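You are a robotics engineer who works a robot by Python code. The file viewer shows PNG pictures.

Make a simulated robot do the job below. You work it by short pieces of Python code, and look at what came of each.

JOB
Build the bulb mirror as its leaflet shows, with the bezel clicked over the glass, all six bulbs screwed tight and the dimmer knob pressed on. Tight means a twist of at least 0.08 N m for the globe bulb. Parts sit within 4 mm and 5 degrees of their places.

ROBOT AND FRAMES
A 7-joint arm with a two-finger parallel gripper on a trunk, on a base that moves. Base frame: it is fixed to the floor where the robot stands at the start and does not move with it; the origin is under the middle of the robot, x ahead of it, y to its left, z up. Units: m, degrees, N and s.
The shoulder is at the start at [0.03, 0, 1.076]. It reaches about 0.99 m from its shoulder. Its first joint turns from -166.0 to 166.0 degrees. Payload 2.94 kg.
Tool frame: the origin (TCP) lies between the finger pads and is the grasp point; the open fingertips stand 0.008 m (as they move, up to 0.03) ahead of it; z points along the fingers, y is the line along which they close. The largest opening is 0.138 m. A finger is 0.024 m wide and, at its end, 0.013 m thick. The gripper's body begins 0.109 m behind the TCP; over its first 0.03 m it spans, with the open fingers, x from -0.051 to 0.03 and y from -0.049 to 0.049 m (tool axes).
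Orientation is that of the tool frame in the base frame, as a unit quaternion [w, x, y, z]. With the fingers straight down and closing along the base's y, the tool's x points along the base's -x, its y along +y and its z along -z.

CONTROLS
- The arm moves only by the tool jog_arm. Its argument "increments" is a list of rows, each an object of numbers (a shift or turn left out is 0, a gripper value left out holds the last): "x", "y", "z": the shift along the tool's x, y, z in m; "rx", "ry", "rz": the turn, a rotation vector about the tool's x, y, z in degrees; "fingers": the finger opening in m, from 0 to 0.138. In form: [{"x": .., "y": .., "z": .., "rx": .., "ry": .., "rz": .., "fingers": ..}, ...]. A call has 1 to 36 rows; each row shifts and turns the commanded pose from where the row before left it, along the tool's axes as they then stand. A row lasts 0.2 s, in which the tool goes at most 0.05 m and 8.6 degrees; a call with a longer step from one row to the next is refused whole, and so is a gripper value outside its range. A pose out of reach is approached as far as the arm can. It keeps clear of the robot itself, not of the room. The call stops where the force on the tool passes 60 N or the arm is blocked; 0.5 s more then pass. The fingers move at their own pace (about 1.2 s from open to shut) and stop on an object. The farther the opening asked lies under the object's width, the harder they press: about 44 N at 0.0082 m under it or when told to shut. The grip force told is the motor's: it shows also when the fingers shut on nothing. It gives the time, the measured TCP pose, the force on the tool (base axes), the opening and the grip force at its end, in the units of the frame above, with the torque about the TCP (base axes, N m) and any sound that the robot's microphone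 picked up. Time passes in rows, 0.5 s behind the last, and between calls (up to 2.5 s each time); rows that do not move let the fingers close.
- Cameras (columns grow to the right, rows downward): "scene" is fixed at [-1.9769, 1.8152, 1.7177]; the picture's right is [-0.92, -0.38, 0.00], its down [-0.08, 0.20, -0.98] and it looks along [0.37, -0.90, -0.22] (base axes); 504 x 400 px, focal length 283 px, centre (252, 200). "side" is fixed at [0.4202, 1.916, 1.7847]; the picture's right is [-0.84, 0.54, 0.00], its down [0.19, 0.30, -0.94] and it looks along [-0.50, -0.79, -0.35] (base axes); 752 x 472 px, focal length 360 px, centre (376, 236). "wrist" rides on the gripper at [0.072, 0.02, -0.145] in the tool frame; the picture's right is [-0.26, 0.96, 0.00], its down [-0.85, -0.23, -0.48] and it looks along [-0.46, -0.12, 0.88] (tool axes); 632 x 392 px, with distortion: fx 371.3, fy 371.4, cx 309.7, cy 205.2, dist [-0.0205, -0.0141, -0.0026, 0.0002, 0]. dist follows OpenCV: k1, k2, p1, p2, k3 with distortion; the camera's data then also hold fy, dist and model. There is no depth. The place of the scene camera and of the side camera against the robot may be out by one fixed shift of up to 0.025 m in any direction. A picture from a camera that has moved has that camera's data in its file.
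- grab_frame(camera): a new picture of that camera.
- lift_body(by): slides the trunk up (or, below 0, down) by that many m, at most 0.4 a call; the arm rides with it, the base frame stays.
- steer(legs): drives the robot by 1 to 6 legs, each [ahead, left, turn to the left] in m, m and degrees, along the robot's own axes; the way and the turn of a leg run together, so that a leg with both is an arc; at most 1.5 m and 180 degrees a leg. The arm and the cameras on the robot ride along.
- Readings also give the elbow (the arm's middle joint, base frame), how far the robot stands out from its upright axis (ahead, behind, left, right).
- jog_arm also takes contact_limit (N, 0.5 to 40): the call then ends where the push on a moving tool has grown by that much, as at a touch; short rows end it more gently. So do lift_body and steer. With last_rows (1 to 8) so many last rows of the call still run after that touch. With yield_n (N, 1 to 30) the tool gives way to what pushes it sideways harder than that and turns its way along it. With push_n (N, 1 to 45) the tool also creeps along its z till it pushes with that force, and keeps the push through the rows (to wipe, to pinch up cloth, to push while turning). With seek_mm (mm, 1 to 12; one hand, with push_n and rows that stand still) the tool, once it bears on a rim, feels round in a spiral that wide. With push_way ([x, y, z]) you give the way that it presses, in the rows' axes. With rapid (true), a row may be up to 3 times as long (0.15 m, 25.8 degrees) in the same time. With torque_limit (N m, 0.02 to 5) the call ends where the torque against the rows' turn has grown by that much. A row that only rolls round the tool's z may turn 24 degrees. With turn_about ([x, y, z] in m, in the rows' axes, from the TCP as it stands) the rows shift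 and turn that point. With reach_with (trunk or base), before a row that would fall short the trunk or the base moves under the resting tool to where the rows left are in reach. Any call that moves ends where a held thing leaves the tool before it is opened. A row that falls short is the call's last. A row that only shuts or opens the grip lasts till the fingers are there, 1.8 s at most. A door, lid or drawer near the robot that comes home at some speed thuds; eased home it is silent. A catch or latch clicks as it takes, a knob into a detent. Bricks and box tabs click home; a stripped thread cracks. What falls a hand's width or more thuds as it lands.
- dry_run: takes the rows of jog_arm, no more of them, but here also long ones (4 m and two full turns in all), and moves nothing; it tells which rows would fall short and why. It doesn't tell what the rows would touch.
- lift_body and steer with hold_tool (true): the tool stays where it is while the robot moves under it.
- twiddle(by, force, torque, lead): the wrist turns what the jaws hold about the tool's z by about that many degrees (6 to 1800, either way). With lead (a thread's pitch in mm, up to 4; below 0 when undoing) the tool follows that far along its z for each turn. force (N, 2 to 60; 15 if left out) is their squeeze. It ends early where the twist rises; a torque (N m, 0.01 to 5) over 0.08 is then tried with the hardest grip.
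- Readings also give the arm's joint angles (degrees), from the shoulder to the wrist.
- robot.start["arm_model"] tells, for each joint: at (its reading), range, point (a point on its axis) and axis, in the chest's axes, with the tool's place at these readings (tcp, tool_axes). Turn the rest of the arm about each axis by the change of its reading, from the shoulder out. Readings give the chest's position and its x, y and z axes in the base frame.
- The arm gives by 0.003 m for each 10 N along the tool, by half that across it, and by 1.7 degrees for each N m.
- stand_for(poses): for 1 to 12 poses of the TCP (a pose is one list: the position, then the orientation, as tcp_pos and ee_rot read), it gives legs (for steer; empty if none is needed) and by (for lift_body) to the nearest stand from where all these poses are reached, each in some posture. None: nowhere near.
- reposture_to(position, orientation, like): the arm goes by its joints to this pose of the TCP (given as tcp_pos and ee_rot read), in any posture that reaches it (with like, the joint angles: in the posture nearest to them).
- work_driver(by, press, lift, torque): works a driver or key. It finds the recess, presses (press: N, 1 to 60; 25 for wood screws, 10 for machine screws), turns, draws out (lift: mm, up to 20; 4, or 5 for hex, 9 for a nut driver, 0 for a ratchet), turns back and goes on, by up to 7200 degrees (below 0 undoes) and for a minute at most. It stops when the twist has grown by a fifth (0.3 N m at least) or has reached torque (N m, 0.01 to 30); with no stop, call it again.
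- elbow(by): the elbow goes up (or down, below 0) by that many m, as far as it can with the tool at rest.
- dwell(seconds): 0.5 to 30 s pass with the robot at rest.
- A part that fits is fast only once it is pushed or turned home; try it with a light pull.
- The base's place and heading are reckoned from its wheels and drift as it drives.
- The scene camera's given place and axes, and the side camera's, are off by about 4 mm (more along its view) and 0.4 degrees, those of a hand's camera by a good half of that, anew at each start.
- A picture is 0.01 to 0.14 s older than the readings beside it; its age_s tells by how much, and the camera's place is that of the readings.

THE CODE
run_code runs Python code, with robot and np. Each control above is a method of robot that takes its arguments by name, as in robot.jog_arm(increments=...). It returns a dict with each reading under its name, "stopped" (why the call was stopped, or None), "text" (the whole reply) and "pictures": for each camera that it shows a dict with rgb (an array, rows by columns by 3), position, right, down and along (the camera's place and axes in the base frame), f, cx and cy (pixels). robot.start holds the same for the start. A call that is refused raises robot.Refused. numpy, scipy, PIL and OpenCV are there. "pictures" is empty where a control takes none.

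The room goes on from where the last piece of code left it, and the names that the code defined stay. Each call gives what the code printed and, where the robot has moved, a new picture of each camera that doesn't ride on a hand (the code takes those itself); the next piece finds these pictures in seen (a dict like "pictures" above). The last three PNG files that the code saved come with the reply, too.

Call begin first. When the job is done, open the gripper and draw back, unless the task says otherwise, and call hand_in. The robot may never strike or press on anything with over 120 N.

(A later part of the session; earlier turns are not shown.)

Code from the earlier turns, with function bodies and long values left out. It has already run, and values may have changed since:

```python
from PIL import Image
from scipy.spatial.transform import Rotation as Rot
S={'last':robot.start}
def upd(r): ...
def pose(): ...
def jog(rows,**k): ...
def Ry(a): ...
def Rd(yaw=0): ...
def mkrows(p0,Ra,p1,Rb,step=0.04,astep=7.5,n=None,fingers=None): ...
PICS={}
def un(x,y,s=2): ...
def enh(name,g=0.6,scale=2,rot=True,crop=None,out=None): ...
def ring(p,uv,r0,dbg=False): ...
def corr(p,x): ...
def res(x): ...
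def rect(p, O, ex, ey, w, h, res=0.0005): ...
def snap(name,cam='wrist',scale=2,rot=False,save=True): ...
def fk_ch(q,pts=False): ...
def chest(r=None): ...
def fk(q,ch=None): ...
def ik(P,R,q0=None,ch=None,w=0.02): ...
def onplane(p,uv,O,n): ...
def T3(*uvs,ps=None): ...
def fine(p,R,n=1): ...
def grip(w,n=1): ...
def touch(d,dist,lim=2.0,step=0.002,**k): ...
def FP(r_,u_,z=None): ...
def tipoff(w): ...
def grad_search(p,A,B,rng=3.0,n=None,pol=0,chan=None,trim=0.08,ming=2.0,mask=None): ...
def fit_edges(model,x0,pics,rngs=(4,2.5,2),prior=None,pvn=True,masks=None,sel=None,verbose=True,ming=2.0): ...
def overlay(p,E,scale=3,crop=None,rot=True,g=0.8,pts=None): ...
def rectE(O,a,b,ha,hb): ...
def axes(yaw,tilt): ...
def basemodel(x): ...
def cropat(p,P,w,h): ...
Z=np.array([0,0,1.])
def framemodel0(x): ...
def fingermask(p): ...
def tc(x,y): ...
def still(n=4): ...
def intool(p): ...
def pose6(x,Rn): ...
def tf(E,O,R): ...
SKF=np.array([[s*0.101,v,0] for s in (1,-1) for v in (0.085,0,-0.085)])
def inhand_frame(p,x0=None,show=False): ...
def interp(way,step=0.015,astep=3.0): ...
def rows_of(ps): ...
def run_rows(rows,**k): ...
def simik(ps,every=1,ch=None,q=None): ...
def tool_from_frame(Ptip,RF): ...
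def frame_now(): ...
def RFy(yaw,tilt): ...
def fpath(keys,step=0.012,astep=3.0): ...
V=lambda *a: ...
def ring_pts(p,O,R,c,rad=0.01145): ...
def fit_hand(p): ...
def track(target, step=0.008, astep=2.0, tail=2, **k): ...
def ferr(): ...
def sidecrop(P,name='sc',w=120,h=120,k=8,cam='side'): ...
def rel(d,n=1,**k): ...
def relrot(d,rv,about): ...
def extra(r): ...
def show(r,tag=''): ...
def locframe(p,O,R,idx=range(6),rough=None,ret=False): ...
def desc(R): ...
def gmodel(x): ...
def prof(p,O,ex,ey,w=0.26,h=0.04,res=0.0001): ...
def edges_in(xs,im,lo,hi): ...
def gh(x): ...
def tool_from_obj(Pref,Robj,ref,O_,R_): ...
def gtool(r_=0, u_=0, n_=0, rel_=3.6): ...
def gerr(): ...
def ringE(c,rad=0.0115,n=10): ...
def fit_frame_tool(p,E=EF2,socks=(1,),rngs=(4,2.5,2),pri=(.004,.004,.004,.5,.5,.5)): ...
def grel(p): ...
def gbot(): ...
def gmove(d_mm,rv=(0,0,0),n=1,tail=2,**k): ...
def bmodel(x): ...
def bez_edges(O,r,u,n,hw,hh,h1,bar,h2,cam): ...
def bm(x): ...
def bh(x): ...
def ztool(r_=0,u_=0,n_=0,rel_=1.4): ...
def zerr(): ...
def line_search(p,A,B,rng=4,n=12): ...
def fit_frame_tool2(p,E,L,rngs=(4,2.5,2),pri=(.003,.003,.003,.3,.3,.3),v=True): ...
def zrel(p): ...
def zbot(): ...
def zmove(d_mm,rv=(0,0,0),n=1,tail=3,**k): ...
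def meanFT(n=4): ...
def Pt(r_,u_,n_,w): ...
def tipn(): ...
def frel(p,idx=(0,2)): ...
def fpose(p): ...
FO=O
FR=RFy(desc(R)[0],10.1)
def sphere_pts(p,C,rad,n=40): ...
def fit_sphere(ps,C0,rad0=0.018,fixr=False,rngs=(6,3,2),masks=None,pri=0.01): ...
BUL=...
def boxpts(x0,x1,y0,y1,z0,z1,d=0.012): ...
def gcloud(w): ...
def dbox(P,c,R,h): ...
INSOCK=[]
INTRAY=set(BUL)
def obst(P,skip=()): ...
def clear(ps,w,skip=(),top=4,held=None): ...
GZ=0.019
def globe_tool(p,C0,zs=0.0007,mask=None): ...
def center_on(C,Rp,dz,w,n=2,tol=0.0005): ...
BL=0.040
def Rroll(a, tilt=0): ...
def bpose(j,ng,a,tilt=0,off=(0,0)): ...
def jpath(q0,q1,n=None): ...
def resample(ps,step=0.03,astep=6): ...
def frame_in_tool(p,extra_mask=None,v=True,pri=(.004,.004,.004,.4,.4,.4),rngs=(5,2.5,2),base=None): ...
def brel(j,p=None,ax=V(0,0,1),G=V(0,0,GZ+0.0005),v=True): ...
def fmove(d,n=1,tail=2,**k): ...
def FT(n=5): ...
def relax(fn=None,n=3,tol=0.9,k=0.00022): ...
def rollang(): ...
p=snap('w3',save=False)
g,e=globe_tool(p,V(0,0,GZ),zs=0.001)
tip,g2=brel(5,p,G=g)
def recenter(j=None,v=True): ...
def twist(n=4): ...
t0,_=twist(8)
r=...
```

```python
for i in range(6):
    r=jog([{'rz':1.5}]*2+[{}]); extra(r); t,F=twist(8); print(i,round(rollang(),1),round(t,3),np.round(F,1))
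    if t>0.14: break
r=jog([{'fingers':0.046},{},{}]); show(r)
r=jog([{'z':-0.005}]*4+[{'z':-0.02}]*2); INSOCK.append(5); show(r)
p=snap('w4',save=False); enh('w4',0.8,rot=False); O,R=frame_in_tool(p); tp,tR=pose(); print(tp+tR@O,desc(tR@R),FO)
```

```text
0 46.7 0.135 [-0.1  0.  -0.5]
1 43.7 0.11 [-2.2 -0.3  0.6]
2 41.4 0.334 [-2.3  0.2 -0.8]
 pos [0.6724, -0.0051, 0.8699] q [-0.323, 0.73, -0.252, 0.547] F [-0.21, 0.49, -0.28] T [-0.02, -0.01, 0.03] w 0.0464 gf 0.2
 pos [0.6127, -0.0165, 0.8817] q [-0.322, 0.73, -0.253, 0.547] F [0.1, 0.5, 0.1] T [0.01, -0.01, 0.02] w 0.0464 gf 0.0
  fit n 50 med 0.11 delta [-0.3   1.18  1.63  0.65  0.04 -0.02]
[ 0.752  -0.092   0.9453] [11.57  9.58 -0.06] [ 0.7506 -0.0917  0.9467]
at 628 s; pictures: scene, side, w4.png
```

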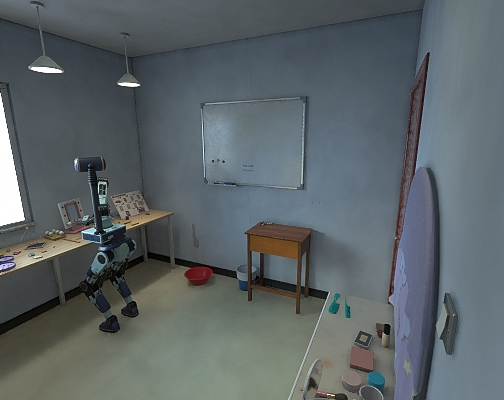

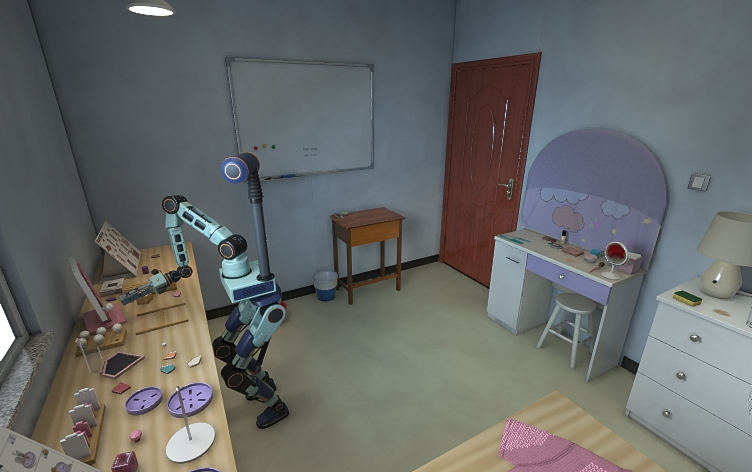

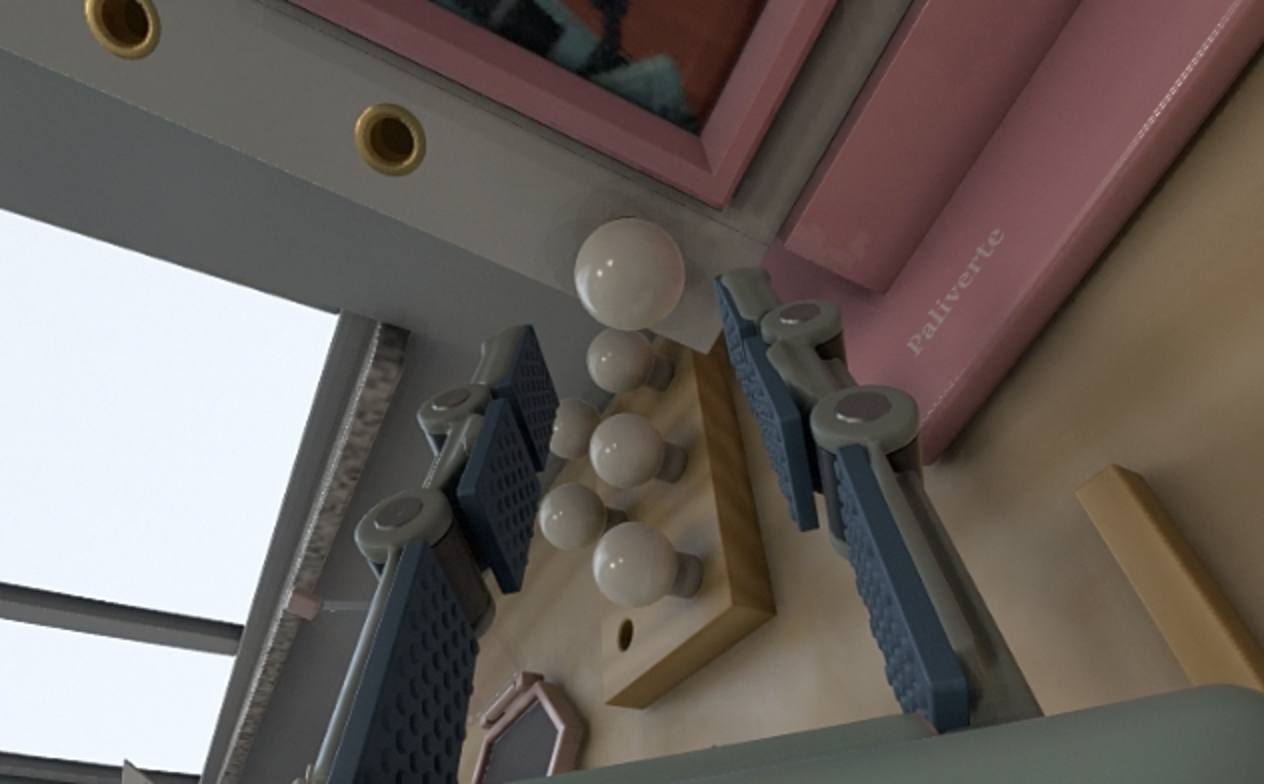

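```python
def mincl(ps,w,skip=()):
    G=np.vstack(list(gcloud(w).values())); best=(9,'')
    for P,R in ps:
        for k,v in obst(P+G@R.T,skip).items():
            if v.min()<best[0]: best=(v.min(),k)
    return '%d%s'%(round(best[0]*1000),best[1][:3])
print(list(range(180,-31,-15)))
for tilt in (0,6,10,14):
    print(tilt,[mincl([bpose(2,ng,a,tilt) for ng in (0.027,0.05)],0.044,skip=('frame','bezel','blk')) for a in range(180,-31,-15)])
    print('   ',[mincl([bpose(2,ng,a,tilt) for ng in (0.027,)],0.044,skip=('atom','org','ablock')) for a in range(180,-31,-15)])
for a in (135,90,45): print(a,ik(*bpose(2,0.027,a,10),[40,55,10,110,130,70,0]))
```

```text
[180, 165, 150, 135, 120, 105, 90, 75, 60, 45, 30, 15, 0, -15, -30]
0 ['10ato', '4org', '-1org', '6org', '12ato', '2ato', '-3ato', '2org', '0org', '8org', '11ato', '0ato', '-1ato', '7org', '-7org']
    ['15fra', '10bez', '7bez', '6bez', '6bez', '6bez', '6bez', '6bez', '6bez', '6bez', '6bez', '9bez', '15fra', '10bez', '7bez']
6 ['1ato', '8org', '11org', '16ato', '12ato', '8ato', '10ato', '16org', '8org', '10org', '18org', '14ato', '9ato', '4org', '-10org']
    ['14fra', '11bez', '6bez', '5bez', '5bez', '5bez', '5bez', '5bez', '5bez', '6bez', '8bez', '9bez', '14fra', '10bez', '8bez']
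10 ['3ato', '8ato', '13ato', '17ato', '13ato', '10ato', '20ato', '25org', '16org', '12org', '18org', '17org', '11org', '2org', '-10org']
    ['13fra', '11bez', '6bez', '4bez', '4bez', '4bez', '4bez', '4bez', '5bez', '6bez', '8bez', '10bez', '13fra', '11bez', '8bez']
14 ['1ato', '8ato', '14ato', '17ato', '14ato', '18ato', '29ato', '35org', '25org', '18org', '18org', '17org', '9org', '-1org', '-10org']
    ['13fra', '12bez', '6bez', '4bez', '4bez', '4bez', '4bez', '4bez', '4bez', '7bez', '9bez', '10bez', '13fra', '11bez', '9bez']
135 (array([ 38.2586,  51.6599,  -5.7819, 109.5394, 128.6074,  63.6123, -28.3051]), np.float64(0.0013492807225374027), np.float64(0.0017579981343023227))
90 (array([ 45.4542,  51.6586,   0.1231, 103.8253, 113.1235,  57.9407,  23.9325]), np.float64(0.0032224063315966357), np.float64(0.003485190119763441))
45 (array([ 47.855 ,  56.0071,   0.0156,  96.6731, 103.5665,  63.9375,  74.5528]), np.float64(0.007396075617389373), np.float64(0.007573572392485533))
at 628 s; pictures: none, as the robot has not moved
```

```python
def jplan(P,R,like,n=None):
    q0=np.array(S['last']['joint angles']); q1,e,ea=ik(P,R,like); assert e<1 and ea<0.5,(q1,e,ea)
    jp=jpath(q0,q1,n); p0,R0_=pose(); N=len(jp)-1
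    off=p0-jp[0][0]
    jp=[(p+off*(1-i/N),R_) for i,(p,R_) in enumerate(jp)]; jp[0]=(p0,R0_); jp[-1]=(P,R); return jp,q1
def go(way,w,held=None,skip=(),minc=0.012,step=0.035,astep=7.5,tail=1):
    ps=interp([pose()]+list(way),step,astep); m=clear(ps,w,skip=skip,held=held,top=3)
    assert m>minc,'too close'
    r=run_rows(rows_of(ps)+[{}]*tail); print('  at',r['tcp_pos'],'err',np.round((pose()[0]-ps[-1][0])*1000,1),r['joint angles']); extra(r)
    assert not r['stopped'] and 'out of reach' not in r['text']
    return r
QA=[-16,21,-17,99,7,61,-3]
def to_tray():
    p,R=pose(); n_=FR[:,2]@(p-FO); Pq=p+FR[:,2]*max(0,0.105-n_); Pq[2]=max(Pq[2],0.96)
    go([(Pq,R)],0.046,minc=0.004)
    jp,q=jplan(V(0.58,0.11,1.0),Rd(-5),QA); go(jp[1:],0.046)
TILT=12
for yaw in (-5,-30,-50,-70):
    Rp=Rd(yaw)@Ry(-TILT); print(yaw,end=''); clear([(BUL['FR']-Rp[:,2]*0.021+Z*d,Rp) for d in (0,0.03,0.06)],0.044,skip=('bFR',)); print(ik(BUL['FR']-Rp[:,2]*0.021+Z*0.06,Rp,QA))
to_tray()
```

```text
-5  clear: [('fing', 'bFL', 5, 0), ('body', 'frame', 11, 2), ('fing', 'frame', 14, 2), ('fing', 'tray', 16, 0)]
(array([ -9.7041,  47.3479, -14.6192,  73.159 ,  12.5046,  48.9908,  -1.0596]), np.float64(0.004434874191626017), np.float64(0.001592195096331105))
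-30  clear: [('fing', 'bFL', 1, 0), ('body', 'frame', 13, 2), ('fing', 'tray', 16, 0), ('fing', 'bMR', 23, 0)]
(array([-16.1707,  49.9954, -22.6685,  70.2881,  13.4901,  52.3814,  25.733 ]), np.float64(0.005531460032239388), np.float64(0.0030603412947032265))
-50  clear: [('fing', 'bFL', 10, 0), ('fing', 'bMR', 11, 0), ('body', 'frame', 14, 2), ('fing', 'tray', 16, 0)]
(array([-19.2343,  53.4889, -27.663 ,  65.3123,  14.5079,  57.936 ,  46.7113]), np.float64(0.007495500521698182), np.float64(0.004856595239437677))
-70  clear: [('fing', 'bMR', 1, 0), ('fing', 'tray', 16, 0), ('cam', 'lid', 18, 0), ('fing', 'bFL', 22, 0)]
(array([-19.9192,  57.7041, -30.8295,  58.1359,  15.6266,  65.3684,  67.2548]), np.float64(0.010890625746332488), np.float64(0.007098820140560221))
  clear: [('fing', 's5', 36, 0), ('fing', 'plate', 62, 0), ('body', 'table', 63, 0)]
  at [0.6133, -0.0158, 0.9606] err [0.6 0.7 0.6] [49.3, 33.4, 15.4, 144.1, 133.1, 70.3, 46.4]
  clear: [('fing', 's5', 56, 2), ('fing', 'frame', 63, 6), ('fing', 'bezel', 71, 3)]
  at [0.5812, 0.1095, 0.9989] err [ 1.2 -0.5 -1.1] [7.6, 16.9, 12.1, 102.3, -4.3, 61.2, 11.8]
at 639 s; pictures: scene, side
```

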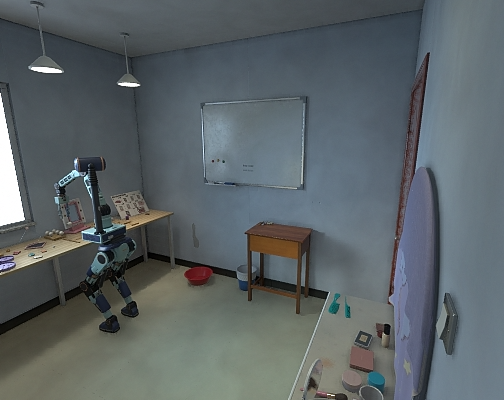

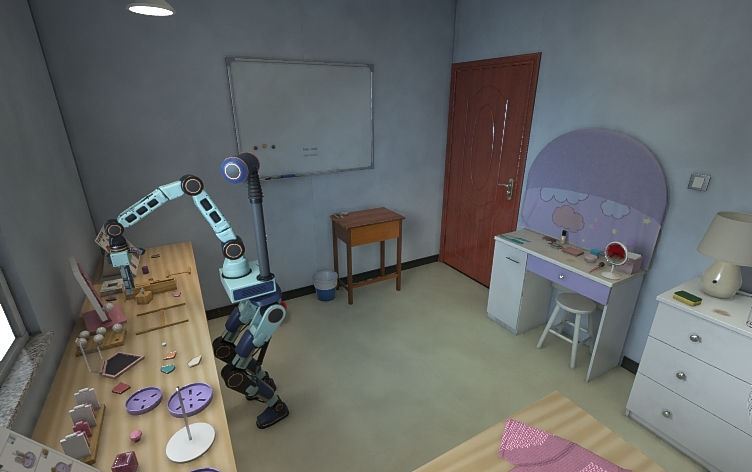

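```python
GZ=0.0205
def pick(k,yaw,tilt,via=None):
    global AXT
    AXT=Ry(tilt)@Z; Rp=Rd(yaw)@Ry(-tilt); C=BUL[k]; Pp=C-Rp[:,2]*GZ
    grip(0.043)
    via=via if via is not None else [V(0.66,0.15,0.95),Pp+V(-0.01,0.015,0.075)]
    go([(v,Rp) for v in via]+[(Pp+Z*0.03,Rp)],0.043,minc=0.004,skip=('b'+k,),step=0.025)
    def cen(dz,n=2):
        for i in range(n):
            p=snap('v1',save=False); tp,tR=pose(); g,e=globe_tool(p,tR.T@(C-tp),zs=0.0012); d=g-V(0,0,GZ)-AXT*dz
            print('  globe off',np.round(d*1000,1),round(e,2)); assert np.abs(d).max()<0.007 and e<0.2
            if np.abs(d[:2]).max()<0.0007 and abs(d[2])<0.0012: break
            jog([dict(x=float(d[0]),y=float(d[1]),z=float(d[2])),{}])
    cen(0.03)
    s=AXT*0.003; r=jog([dict(x=float(s[0]),z=float(s[2]))]*10,contact_limit=2.5); assert not r['stopped'],r['text']
    cen(0.0)
    r=jog([{'fingers':0.038},{},{'fingers':0.028},{},{},{}]); show(r); assert r['grip_width']>0.031
    s=-AXT*0.002; r=jog([dict(x=float(s[0]),z=float(s[2]))]*10,contact_limit=4.0); assert not r['stopped'],r['text']
    s=-AXT*0.01; r=jog([dict(x=float(s[0]),z=float(s[2]))]*4+[{}]); show(r); INTRAY.discard(k)
    p=snap('v3',save=False); g,e=globe_tool(p,V(0,0,GZ),zs=0.001); print('  in hand',np.round(g*1000,1))
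    q=intool(p); im=overlay(q,ringE(g+AXT*BL,0.007,8)[:0],5,(220,90,420,250),rot=False,g=0.7,pts=[g+AXT*BL+Ry(tilt)@V(0.007*np.cos(t),0.007*np.sin(t),0) for t in (-1.57,0,1.57)])
    Image.fromarray(im).save('v3.png'); return g
GH=pick('FR',-55,12)
```

```text
clear: [('body', 'frame', 18, 15), ('fing', 'bMR', 19, 15), ('fing', 'bFL', 23, 15)]
  at [0.7853, 0.1018, 0.8564] err [-0.3  0.6 -1.7] [-4.6, 53.6, 1.0, 65.1, -13.3, 56.0, 67.4]
  globe off [-0.3 -1.3 -1.1] 0.05
  globe off [-0.5  0.1  0.2] 0.06
  globe off [-0.3  0.5  1.3] 0.06
  globe off [-0.2 -0.6 -0.2] 0.05
 pos [0.785, 0.1013, 0.8293] q [0.093, 0.458, 0.883, -0.046] F [0.17, 0.14, 0.09] T [0.0, 0.01, 0.02] w 0.0345 gf 25.6
 pos [0.7832, 0.1011, 0.8894] q [0.093, 0.458, 0.883, -0.046] F [-0.8, -0.4, -0.5] T [0.02, 0.0, 0.0] w 0.0345 gf 25.4
  in hand [-0.5 -0.  20.3]
at 652 s; pictures: scene, side, v3.png
```

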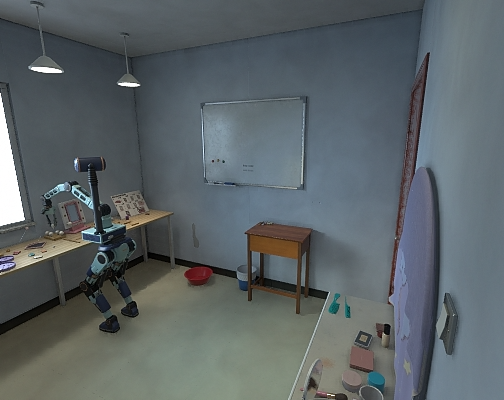

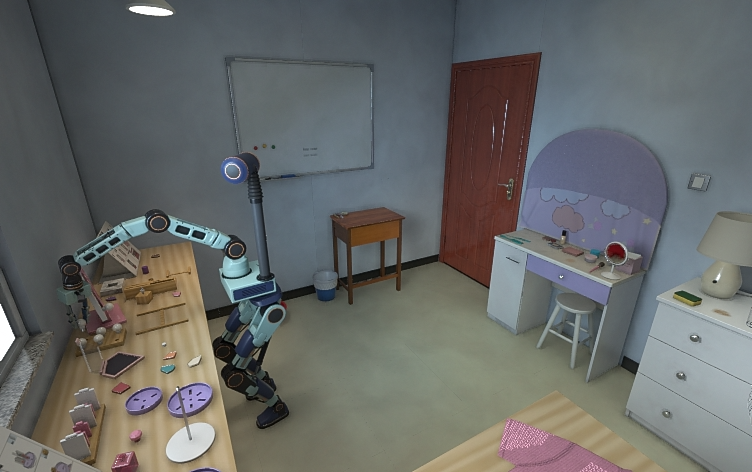

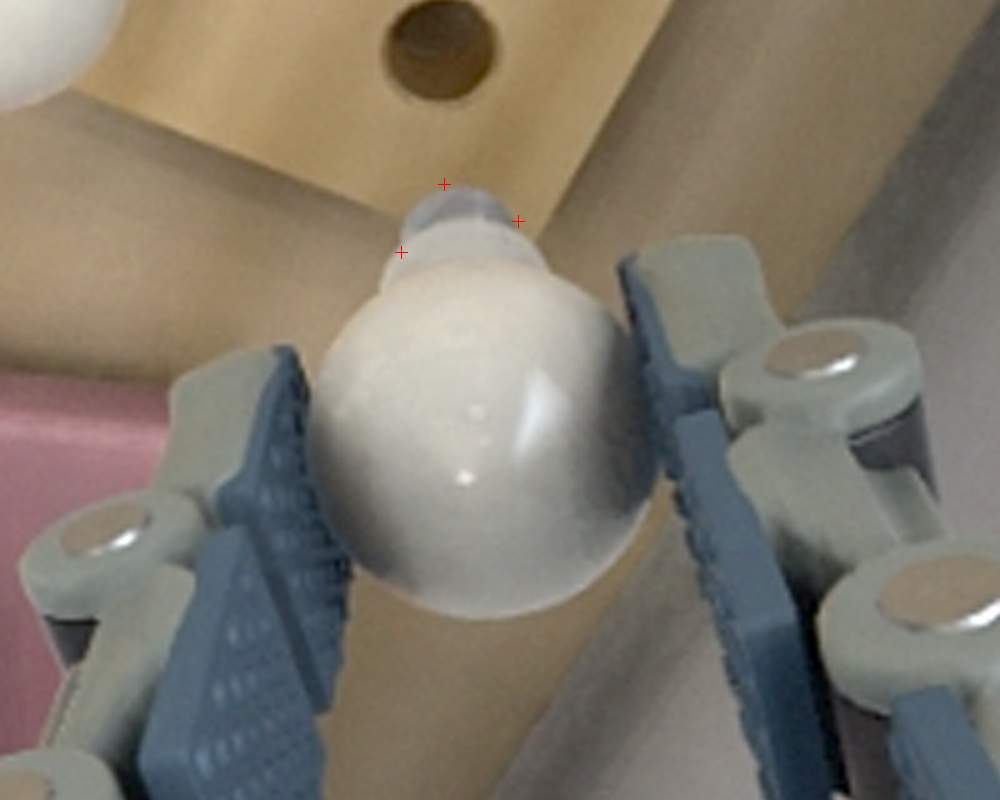

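```python
def heldpts(): return np.vstack([V(0,0,GZ)+0.0175*V(np.cos(t),np.sin(t),0) for t in np.linspace(0,6.28,8)]+[V(0,0,GZ)+AXT*BL+V(0.007*np.cos(t),0.007*np.sin(t),0) for t in np.linspace(0,6.28,6)])
def carry(j,a,tilt,like):
    H=heldpts(); p,R=pose()
    go([(p+V(-0.01,0.012 if p[1]<0.13 else -0.005,0.025),R),(V(0.66,0.14,0.97),R),(V(0.58,0.11,1.0),Rd(-5))],0.034,H,minc=0.008)
    Ps,Rs_=bpose(j,0.105,a,tilt); Ps=Ps.copy(); Ps[2]=max(Ps[2],0.97)
    jp,q=jplan(Ps,Rs_,like); go(jp[1:],0.034,H)
    go([bpose(j,0.075,a,tilt)],0.034,H,minc=0.008,step=0.02,tail=2)
def align(j):
    for nt in (0.012,0.004):
        tip,g=brel(j,ax=AXT,G=GH); print('  tip',np.round(tip*1000,1),'globe',np.round(g*1000,1)); assert np.abs(tip[:2]).max()<0.008
        fmove([-tip[0]*0.9,-tip[1]*0.9,nt-tip[2]],4)
    for i in range(3):
        tip,g=brel(j,ax=AXT,G=GH); print('  tip',np.round(tip*1000,1),'globe',np.round(g*1000,1))
        if np.hypot(*tip[:2])<0.0007: break
        fmove([-tip[0]*0.7,-tip[1]*0.7,0],1)
    enh('w2',0.8,rot=False)
carry(2,115,12,[40,50,0,115,125,65,0]); align(2)
sidecrop([0.6,-0.2,0.88],w=110,h=100,k=9)
```

```text
clear: [('body', 'frame', 13, 0), ('body', 'wall', 31, 0), ('fing', 'frame', 38, 0)]
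  at [0.58, 0.1095, 1.0017] err [ 0.  -0.5  1.7] [6.7, 17.0, 11.1, 101.8, -3.8, 61.8, 11.0]
  clear: [('held', 'bezel', 26, 19), ('held', 'frame', 35, 19), ('fing', 'bezel', 38, 18)]
  at [0.6339, -0.2144, 0.9649] err [-1.2  1.3 -5.1] [59.6, 33.9, 8.7, 119.7, 109.3, 53.3, -1.4]
  clear: [('body', 'atom', 31, 5), ('held', 'bezel', 32, 5), ('held', 'frame', 34, 5)]
  at [0.6638, -0.2098, 0.8854] err [-0.2  0.2  1.9] [55.8, 46.3, 8.8, 114.3, 116.2, 53.3, -10.6]
  fit n 32 med 0.12 delta [-1.86 -0.08  0.32 -0.08 -0.25  0.18]
  tip [-0.4  3.1 35.1] globe [-0.3  3.1 75.1]
  fit n 25 med 0.11 delta [-2.62  0.14 -0.16 -0.73  1.75 -0.05]
  tip [-1.1  1.  13.6] globe [-1.2  2.5 53.5]
  fit n 21 med 0.07 delta [-2.53 -1.01 -0.92 -0.42  0.73  0.1 ]
  tip [ 0.1 -0.7  3.6] globe [ 0.1  0.1 43.6]
at 665 s; pictures: scene, side, w2.png, sc.png
```

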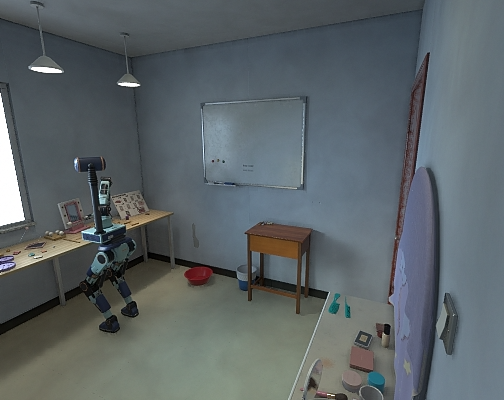

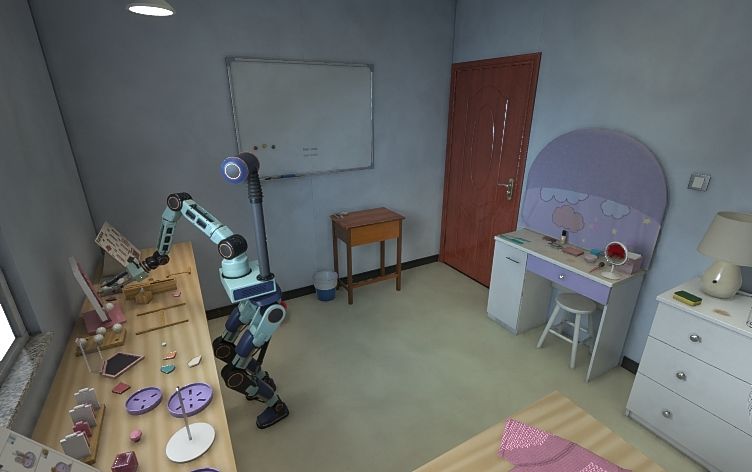

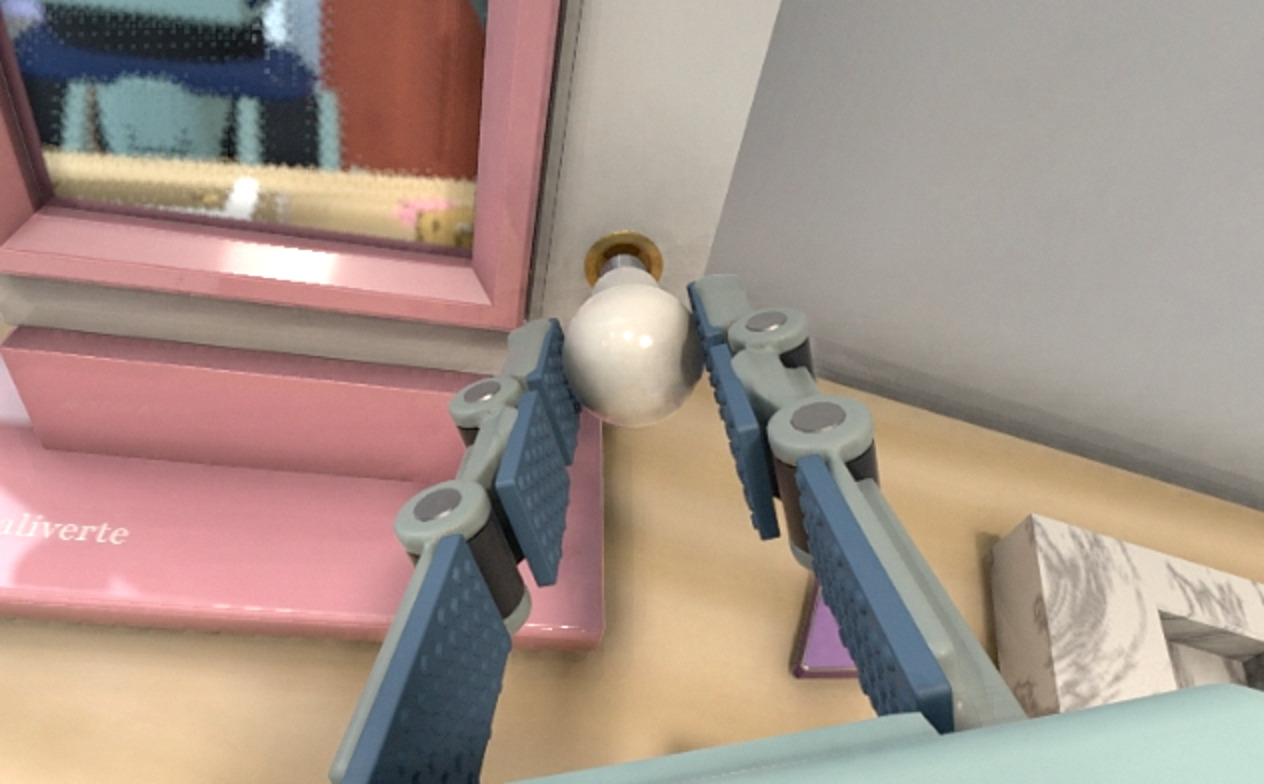

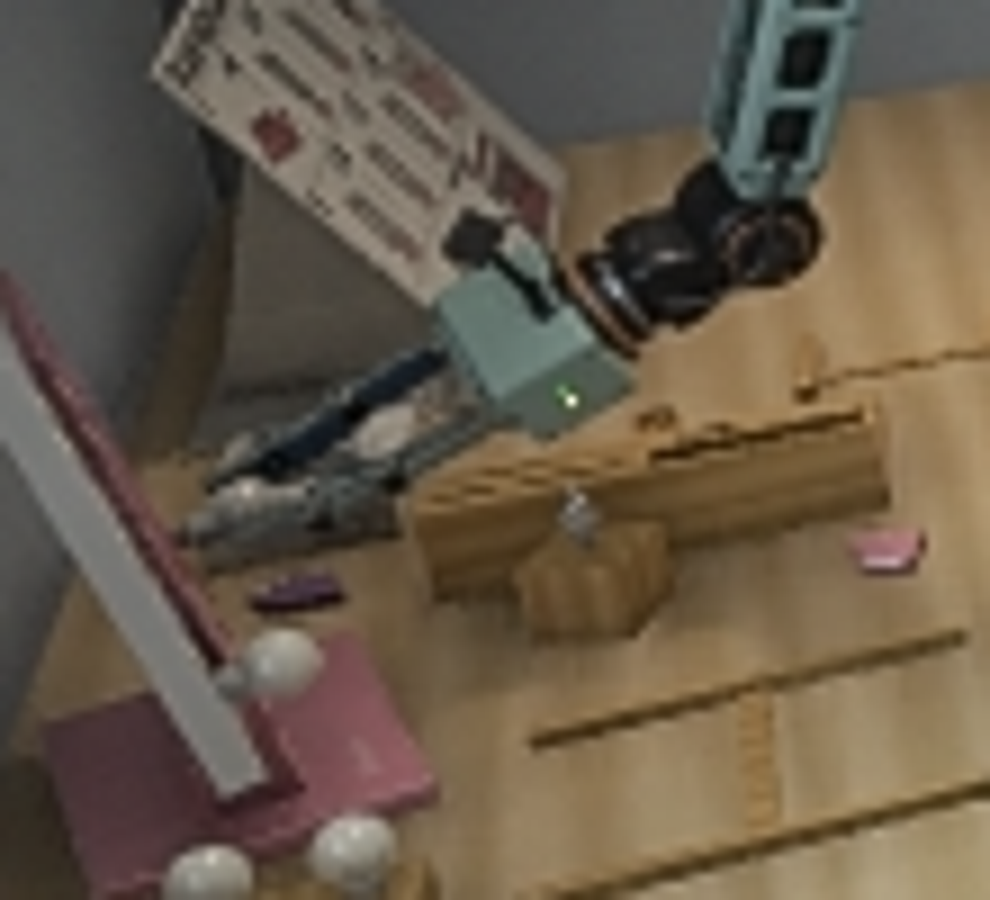

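```python
def brel(j,p=None,ax=V(0,0,1),G=V(0,0,GZ),v=False):
    p=p or snap('w2',save=False); O,R=frame_in_tool(p,v=v,pri=(.002,.002,.002,.08,.08,.08))
    tip=R.T@(G+ax*BL-O)-SKF[j]; g=R.T@(G-O)-SKF[j]; return tip,g
tip,g=brel(2,PICS['w2'],AXT,GH,True); print(tip*1000,g*1000)
def insert(j):
    for i in range(4):
        r=jog(rel(-FR[:,2]*0.012,20),contact_limit=2.2); F,T,_=FT(4); tip,g=brel(j,ax=AXT,G=GH); print('  in',np.round(F,1),'tip',np.round(tip*1000,1),'globe',np.round(g*1000,1)); extra(_)
        F=relax(n=2)
        if g[2]<0.0365: return True
    return False
if np.hypot(*tip[:2])>0.0007: fmove([-tip[0]*0.7,-tip[1]*0.7,0],1)
print(insert(2)); enh('w2',0.8,5,rot=False,crop=(220,90,420,250))
```

```text
fit n 20 med 0.08 delta [-1.64 -0.49 -0.67 -0.03  0.    0.2 ]
[ 0.2666 -1.3306  2.8642] [ 0.2644 -1.1407 42.8637]
  in [-0.1  0.2  0.1] tip [-0.  -0.5 -5.5] globe [ 0.3 -0.4 34.5]
True
at 671 s; pictures: scene, side, w2.png
```

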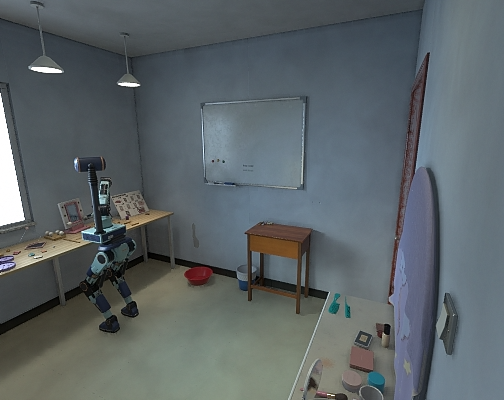

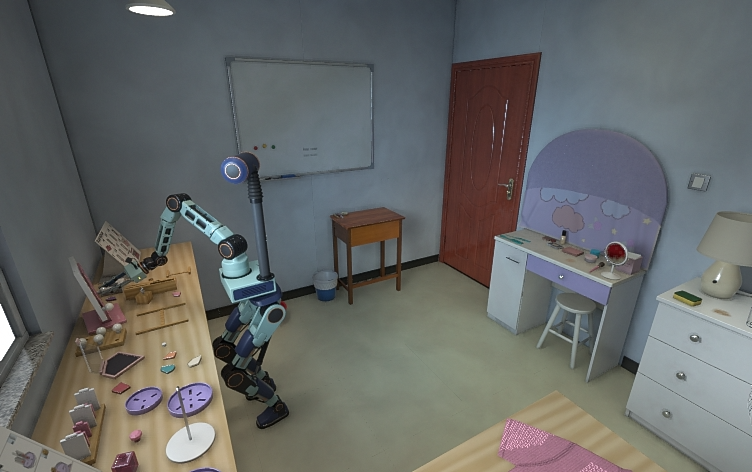

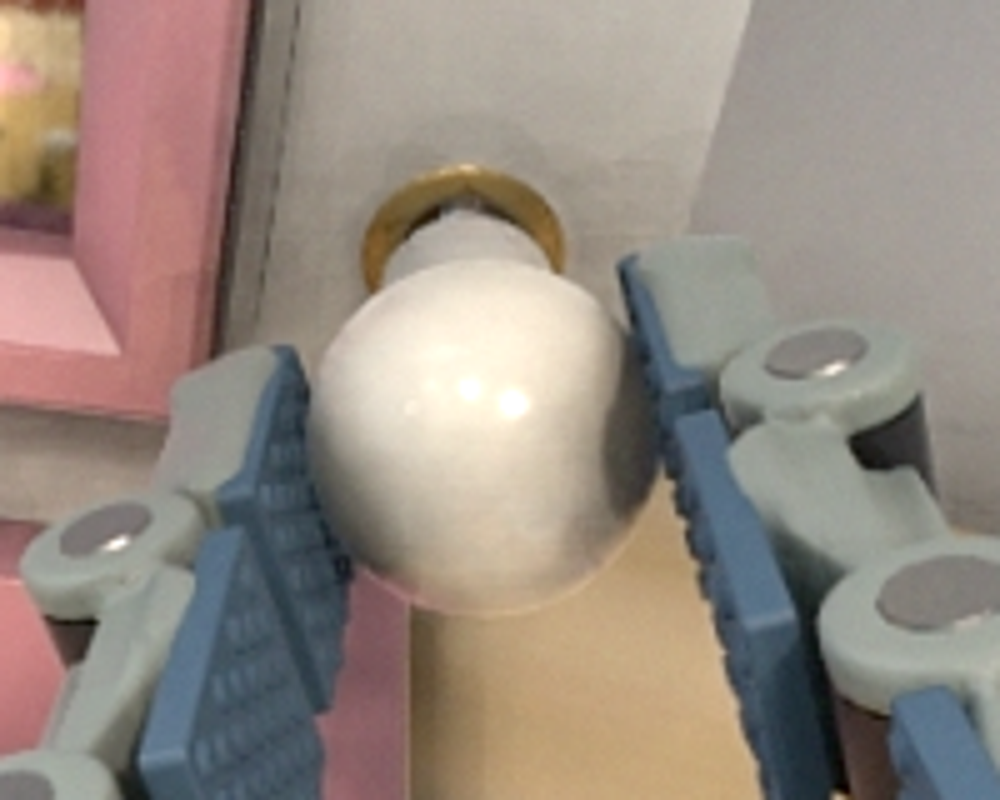

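```python
LEAD=0.0032
def screw_row(deg,adv=True,G=None):
    G=V(0,0,GZ) if G is None else G
    dR=Rot.from_rotvec(np.radians(deg)*AXT).as_matrix(); s=G-dR@G+(AXT*LEAD*deg/360 if adv else 0); a=AXT*deg
    return dict(x=float(s[0]),y=float(s[1]),z=float(s[2]),rx=float(a[0]),ry=float(a[1]),rz=float(a[2]))
print(relax(fn=2.0,n=4))
for k in range(3):
    r=jog([screw_row(4.7,G=GH)]*6); extra(r); F,T,r=FT(4); print(round(rollang(),1),np.round(F,1),np.round(T,2),r['joint angles']); relax(fn=2.0,n=1)
tip,g=brel(2,ax=AXT,G=GH); print(g*1000)
def pulltest():
    for i in range(7):
        fmove([0,0,0.0006],tail=0); F,T,r=FT(4)
        if F[2]<-1.5: break
    print('  pull',i,np.round(F,1)); return F[2]<-1.5
print(pulltest()); tip,g=brel(2,ax=AXT,G=GH); print(g*1000)
sidecrop([0.6,-0.2,0.88],w=110,h=100,k=9)
```

```text
[-0.115  -0.5388  2.1692]
86.6 [-2.4 -1.   1.4] [-0.04  0.07 -0.01] [56.6, 51.5, 13.2, 103.7, 104.7, 48.4, 27.1]
58.2 [-2.7 -1.5  3. ] [0.03 0.19 0.02] [58.6, 54.7, 14.0, 98.0, 94.1, 51.9, 62.3]
30.2 [-2.4  1.4  1. ] [0.03 0.14 0.04] [60.3, 59.2, 14.6, 93.1, 89.7, 58.0, 91.5]
[-0.1002 -0.1247 34.0599]
  pull 1 [-1.3 -0.5 -2.9]
True
[-0.1212 -0.0338 34.0938]
at 689 s; pictures: scene, side, sc.png
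```

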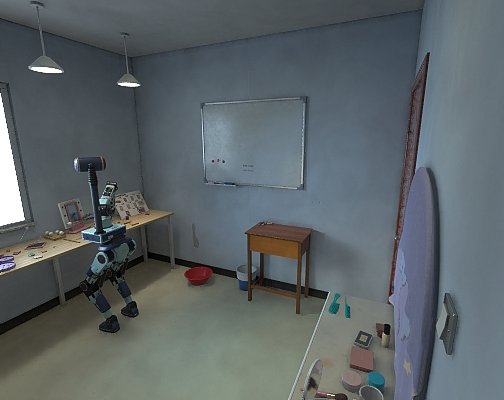

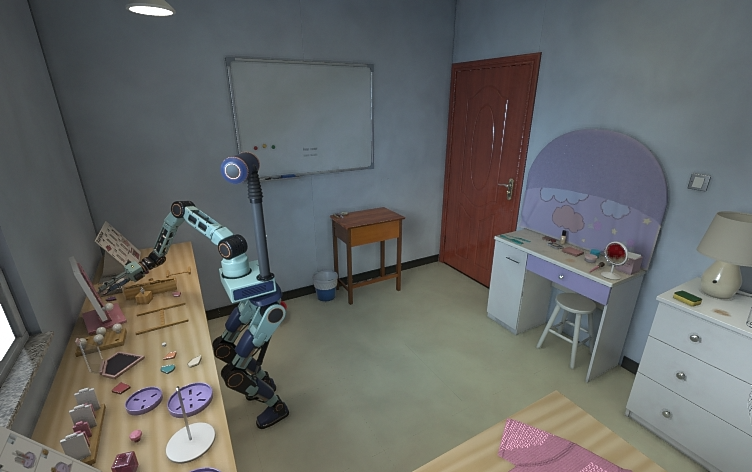

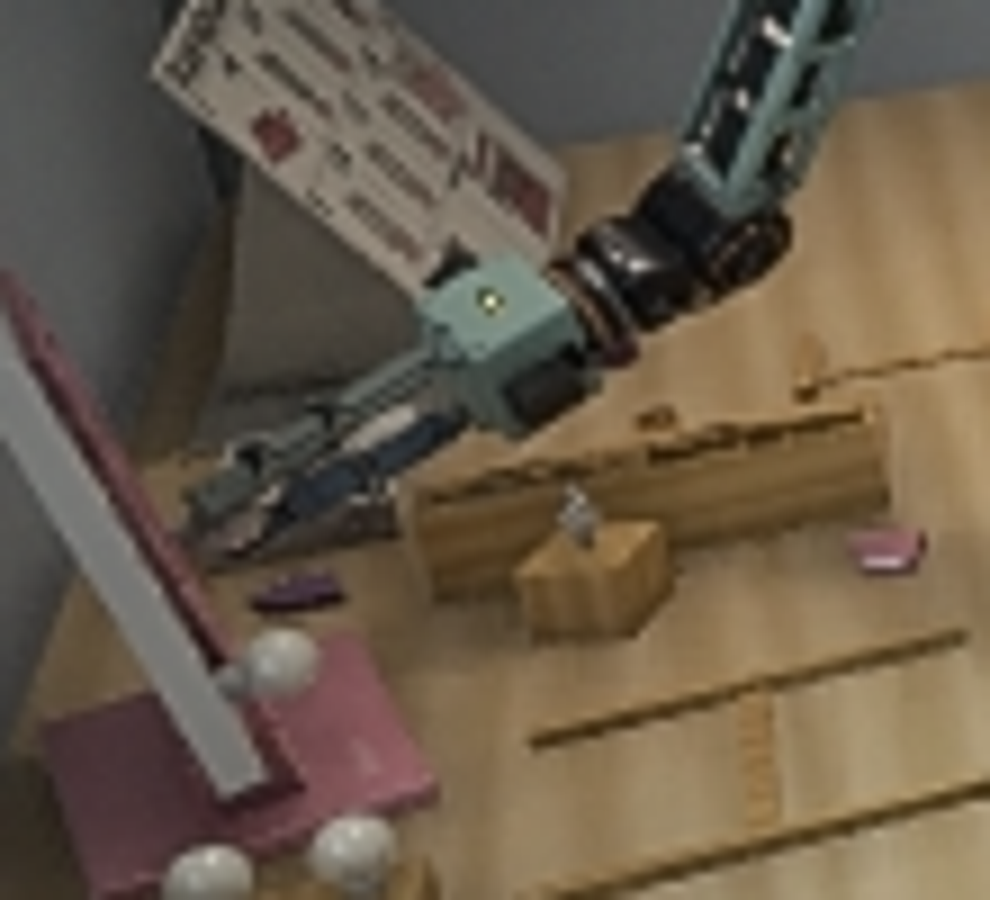

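```python
def regrip(a0,j=None,tilt=12,w=0.0305):
    jog([{'fingers':0.044},{}])
    d=a0-rollang()
    if d<-60: d+=360
    n=max(1,int(np.ceil(abs(d)/8.4))); jog([screw_row(-d/n,False)]*n+[{}])
    # square the hand to the socket's axis about the globe, then centre by the picture
    p,R=pose(); Rt=Rroll(a0,tilt); g0=p+R[:,2]*GZ
    if np.degrees(Rot.from_matrix(R.T@Rt).magnitude())>0.8: jog(mkrows(p,R,g0-Rt[:,2]*GZ,Rt,n=1)+[{}])
    for i in range(2):
        p=snap('w3',save=False); g,e=globe_tool(p,V(0,0,GZ),zs=0.001); d=g-V(0,0,GZ); assert np.abs(d).max()<0.006 and e<0.25,(g,e)
        if i==0 and j is not None: gs=brel(j,p,AXT,g)[1]
        if np.abs(d).max()<0.0009: break
        jog([dict(x=float(d[0]),y=float(d[1]),z=float(d[2])),{}])
    r=jog([{'fingers':w},{},{}]); assert r['grip_width']>0.032,r['text']
    return gs if j is not None else None
TOT=85
for s in range(8):
    gs=regrip(114,2); a0=rollang(); gf=S['last']['grasp_force']
    r=jog([screw_row(6)]*14,torque_limit=0.09); extra(r); t,F=twist(4); TOT+=a0-rollang()
    print(s,'globe',np.round(gs*1000,1),'gf',gf,'total',round(TOT),'twist',round(t,3),np.round(F,1))
    if t>0.07: break
```

```text
0 globe [ 0.1 -0.3 33.8] gf 11.7 total 170 twist -0.001 [-1.   2.9  1.4]
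1 globe [ 0.2 -0.3 33. ] gf 12.4 total 254 twist 0.005 [-3.8  1.8  2.2]
2 globe [-0.  -0.  33.1] gf 13.3 total 338 twist 0.017 [-3.9 -0.7  2.5]
3 globe [ 0.1 -0.2 32. ] gf 12.9 total 422 twist 0.018 [-6.8 -0.8  2.1]
4 globe [ 1.  -0.5 29.5] gf 12.6 total 506 twist -0.021 [-1.7 -0.5  3.2]
5 globe [ 0.9 -0.1 29.3] gf 13.5 total 590 twist 0.017 [-2.9 -0.1  1.2]
6 globe [ 0.2  0.6 30.5] gf 13.7 total 674 twist 0.026 [ 1.  -0.3  2.3]
7 globe [ 0.2 -0.5 29.1] gf 13.2 total 758 twist 0.022 [-3.5 -0.5  3.4]
at 765 s; pictures: scene, side
```

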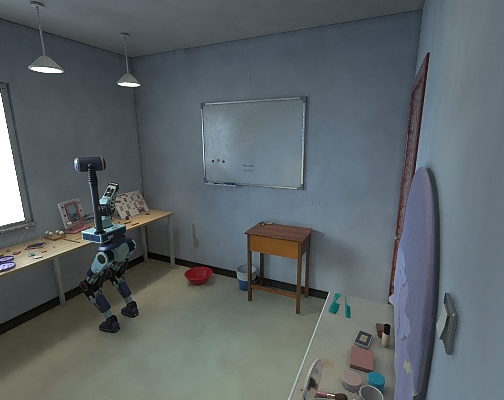

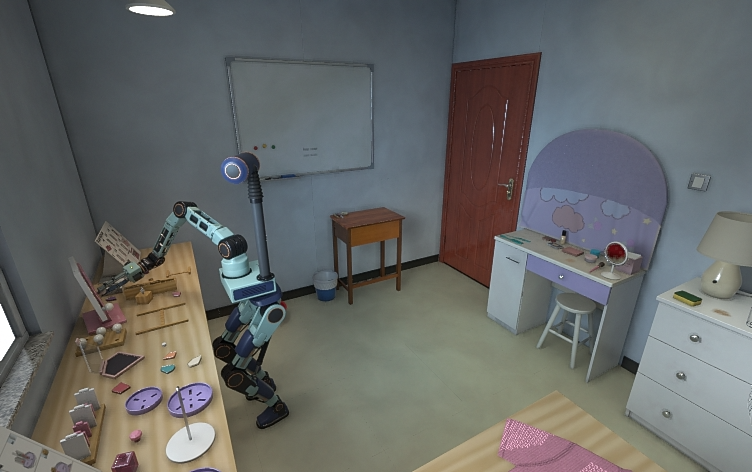

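```python
def finish(j,tilt,a_hi,a_lo,tot,fine_step=2.0,coarse=8,maxs=3,w=0.0305):
    seat=None; log=[]
    for s in range(maxs):
        gs=regrip(a_hi,j,tilt,w); print(' regrip: globe',np.round(gs*1000,1),'gf',S['last']['grasp_force'])
        while rollang()>a_lo+2:
            a0=rollang(); st=coarse if seat is None else fine_step
            r=jog([screw_row(st/2)]*2+[{}]); extra(r); t,F=twist(3 if seat is None else 4); tot+=a0-rollang(); log.append((round(tot),round(t,3)))
            if np.abs(F).max()>3: fmove(np.clip(F*0.0002,-0.001,0.001),tail=0)
            if seat is None and t>0.06: seat=tot
            if t>0.17 or (seat is not None and tot-seat>70): print(log); return tot,t
    print(log); return tot,t
print(finish(2,12,114,30,TOT))
```

```text
regrip: globe [-1.1  0.6 31.4] gf 13.0
 regrip: globe [ 0.2 -0.2 28. ] gf 12.4
[(766, -0.007), (774, -0.028), (782, -0.002), (790, -0.032), (798, -0.044), (806, -0.004), (814, -0.039), (822, -0.009), (830, -0.01), (838, 0.001), (846, 0.004), (854, -0.003), (862, -0.008), (870, -0.003), (878, 0.01), (886, 0.076), (888, 0.078), (890, 0.114), (892, 0.081), (894, 0.121), (896, 0.108), (898, 0.114), (900, 0.136), (902, 0.107), (904, 0.117), (906, 0.19)]
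(np.float64(905.9502770203154), 0.19017375157184319)
at 821 s; pictures: scene, side
```

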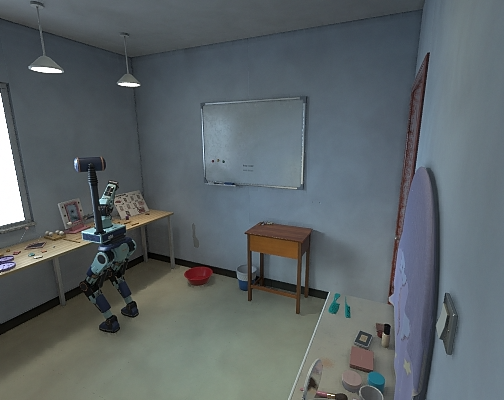

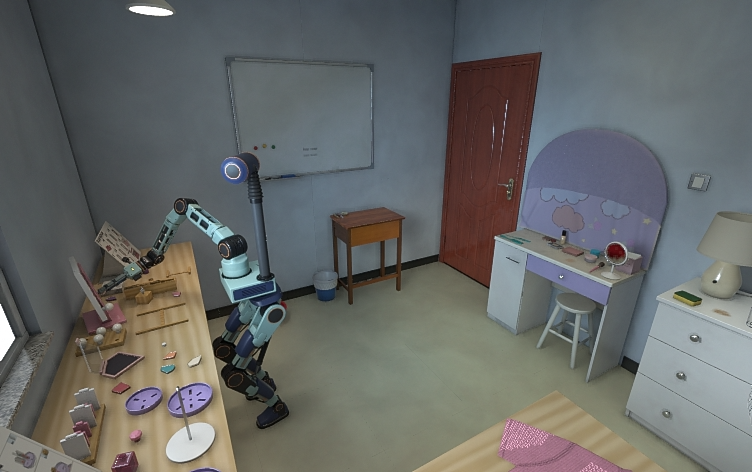

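```python
def leave(j):
    r=jog([{'fingers':0.046},{},{}]); extra(r)
    r=jog(rel(FR[:,2]*0.02,5)+rel(FR[:,2]*0.025+Z*0.02,2)); extra(r); INSOCK.append(j)
    p=snap('w4',save=False); enh('w4',0.8,rot=False)
leave(2); to_tray()
GH=pick('NR',-5,0,via=[V(0.65,0.125,0.95),BUL['NR']+Z*0.09])
```

```text
clear: [('fing', 's2', 25, 0), ('fing', 'org', 41, 0), ('body', 'org', 44, 0)]
  at [0.6578, -0.2177, 0.9596] err [-0.7 -0.8 -0.4] [69.0, 43.2, 20.2, 105.1, 85.9, 52.5, 74.1]
  clear: [('fing', 'bezel', 19, 12), ('fing', 's5', 25, 15), ('fing', 'frame', 28, 12)]
  at [0.5797, 0.1114, 0.9978] err [-0.3  1.4 -2.2] [20.7, 18.3, 28.4, 102.7, -10.1, 61.3, 16.7]
  clear: [('body', 'frame', 29, 9), ('fing', 'bMR', 39, 9), ('fing', 'bML', 41, 9)]
  at [0.6693, 0.1092, 0.8597] err [1.8 0.5 1.2] [14.5, 42.0, 23.5, 90.4, -19.7, 51.7, 21.2]
  globe off [0.7 0.8 1.2] 0.04
  globe off [-0.  -0.1  1.4] 0.03
  globe off [-0.7 -1.2  0.2] 0.05
  globe off [-0.  -0.4  0.1] 0.04
 pos [0.6679, 0.109, 0.8283] q [0.001, 0.043, 0.999, 0.002] F [-0.09, 0.02, -0.07] T [0.03, 0.0, 0.01] w 0.0337 gf 24.9
 pos [0.6682, 0.1078, 0.8896] q [0.001, 0.043, 0.999, 0.001] F [0.1, 1.2, 0.1] T [0.04, 0.0, -0.01] w 0.0337 gf 24.6
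  in hand [ 0.1  0.  21.1]
at 846 s; pictures: scene, side, w4.png, v3.png
```

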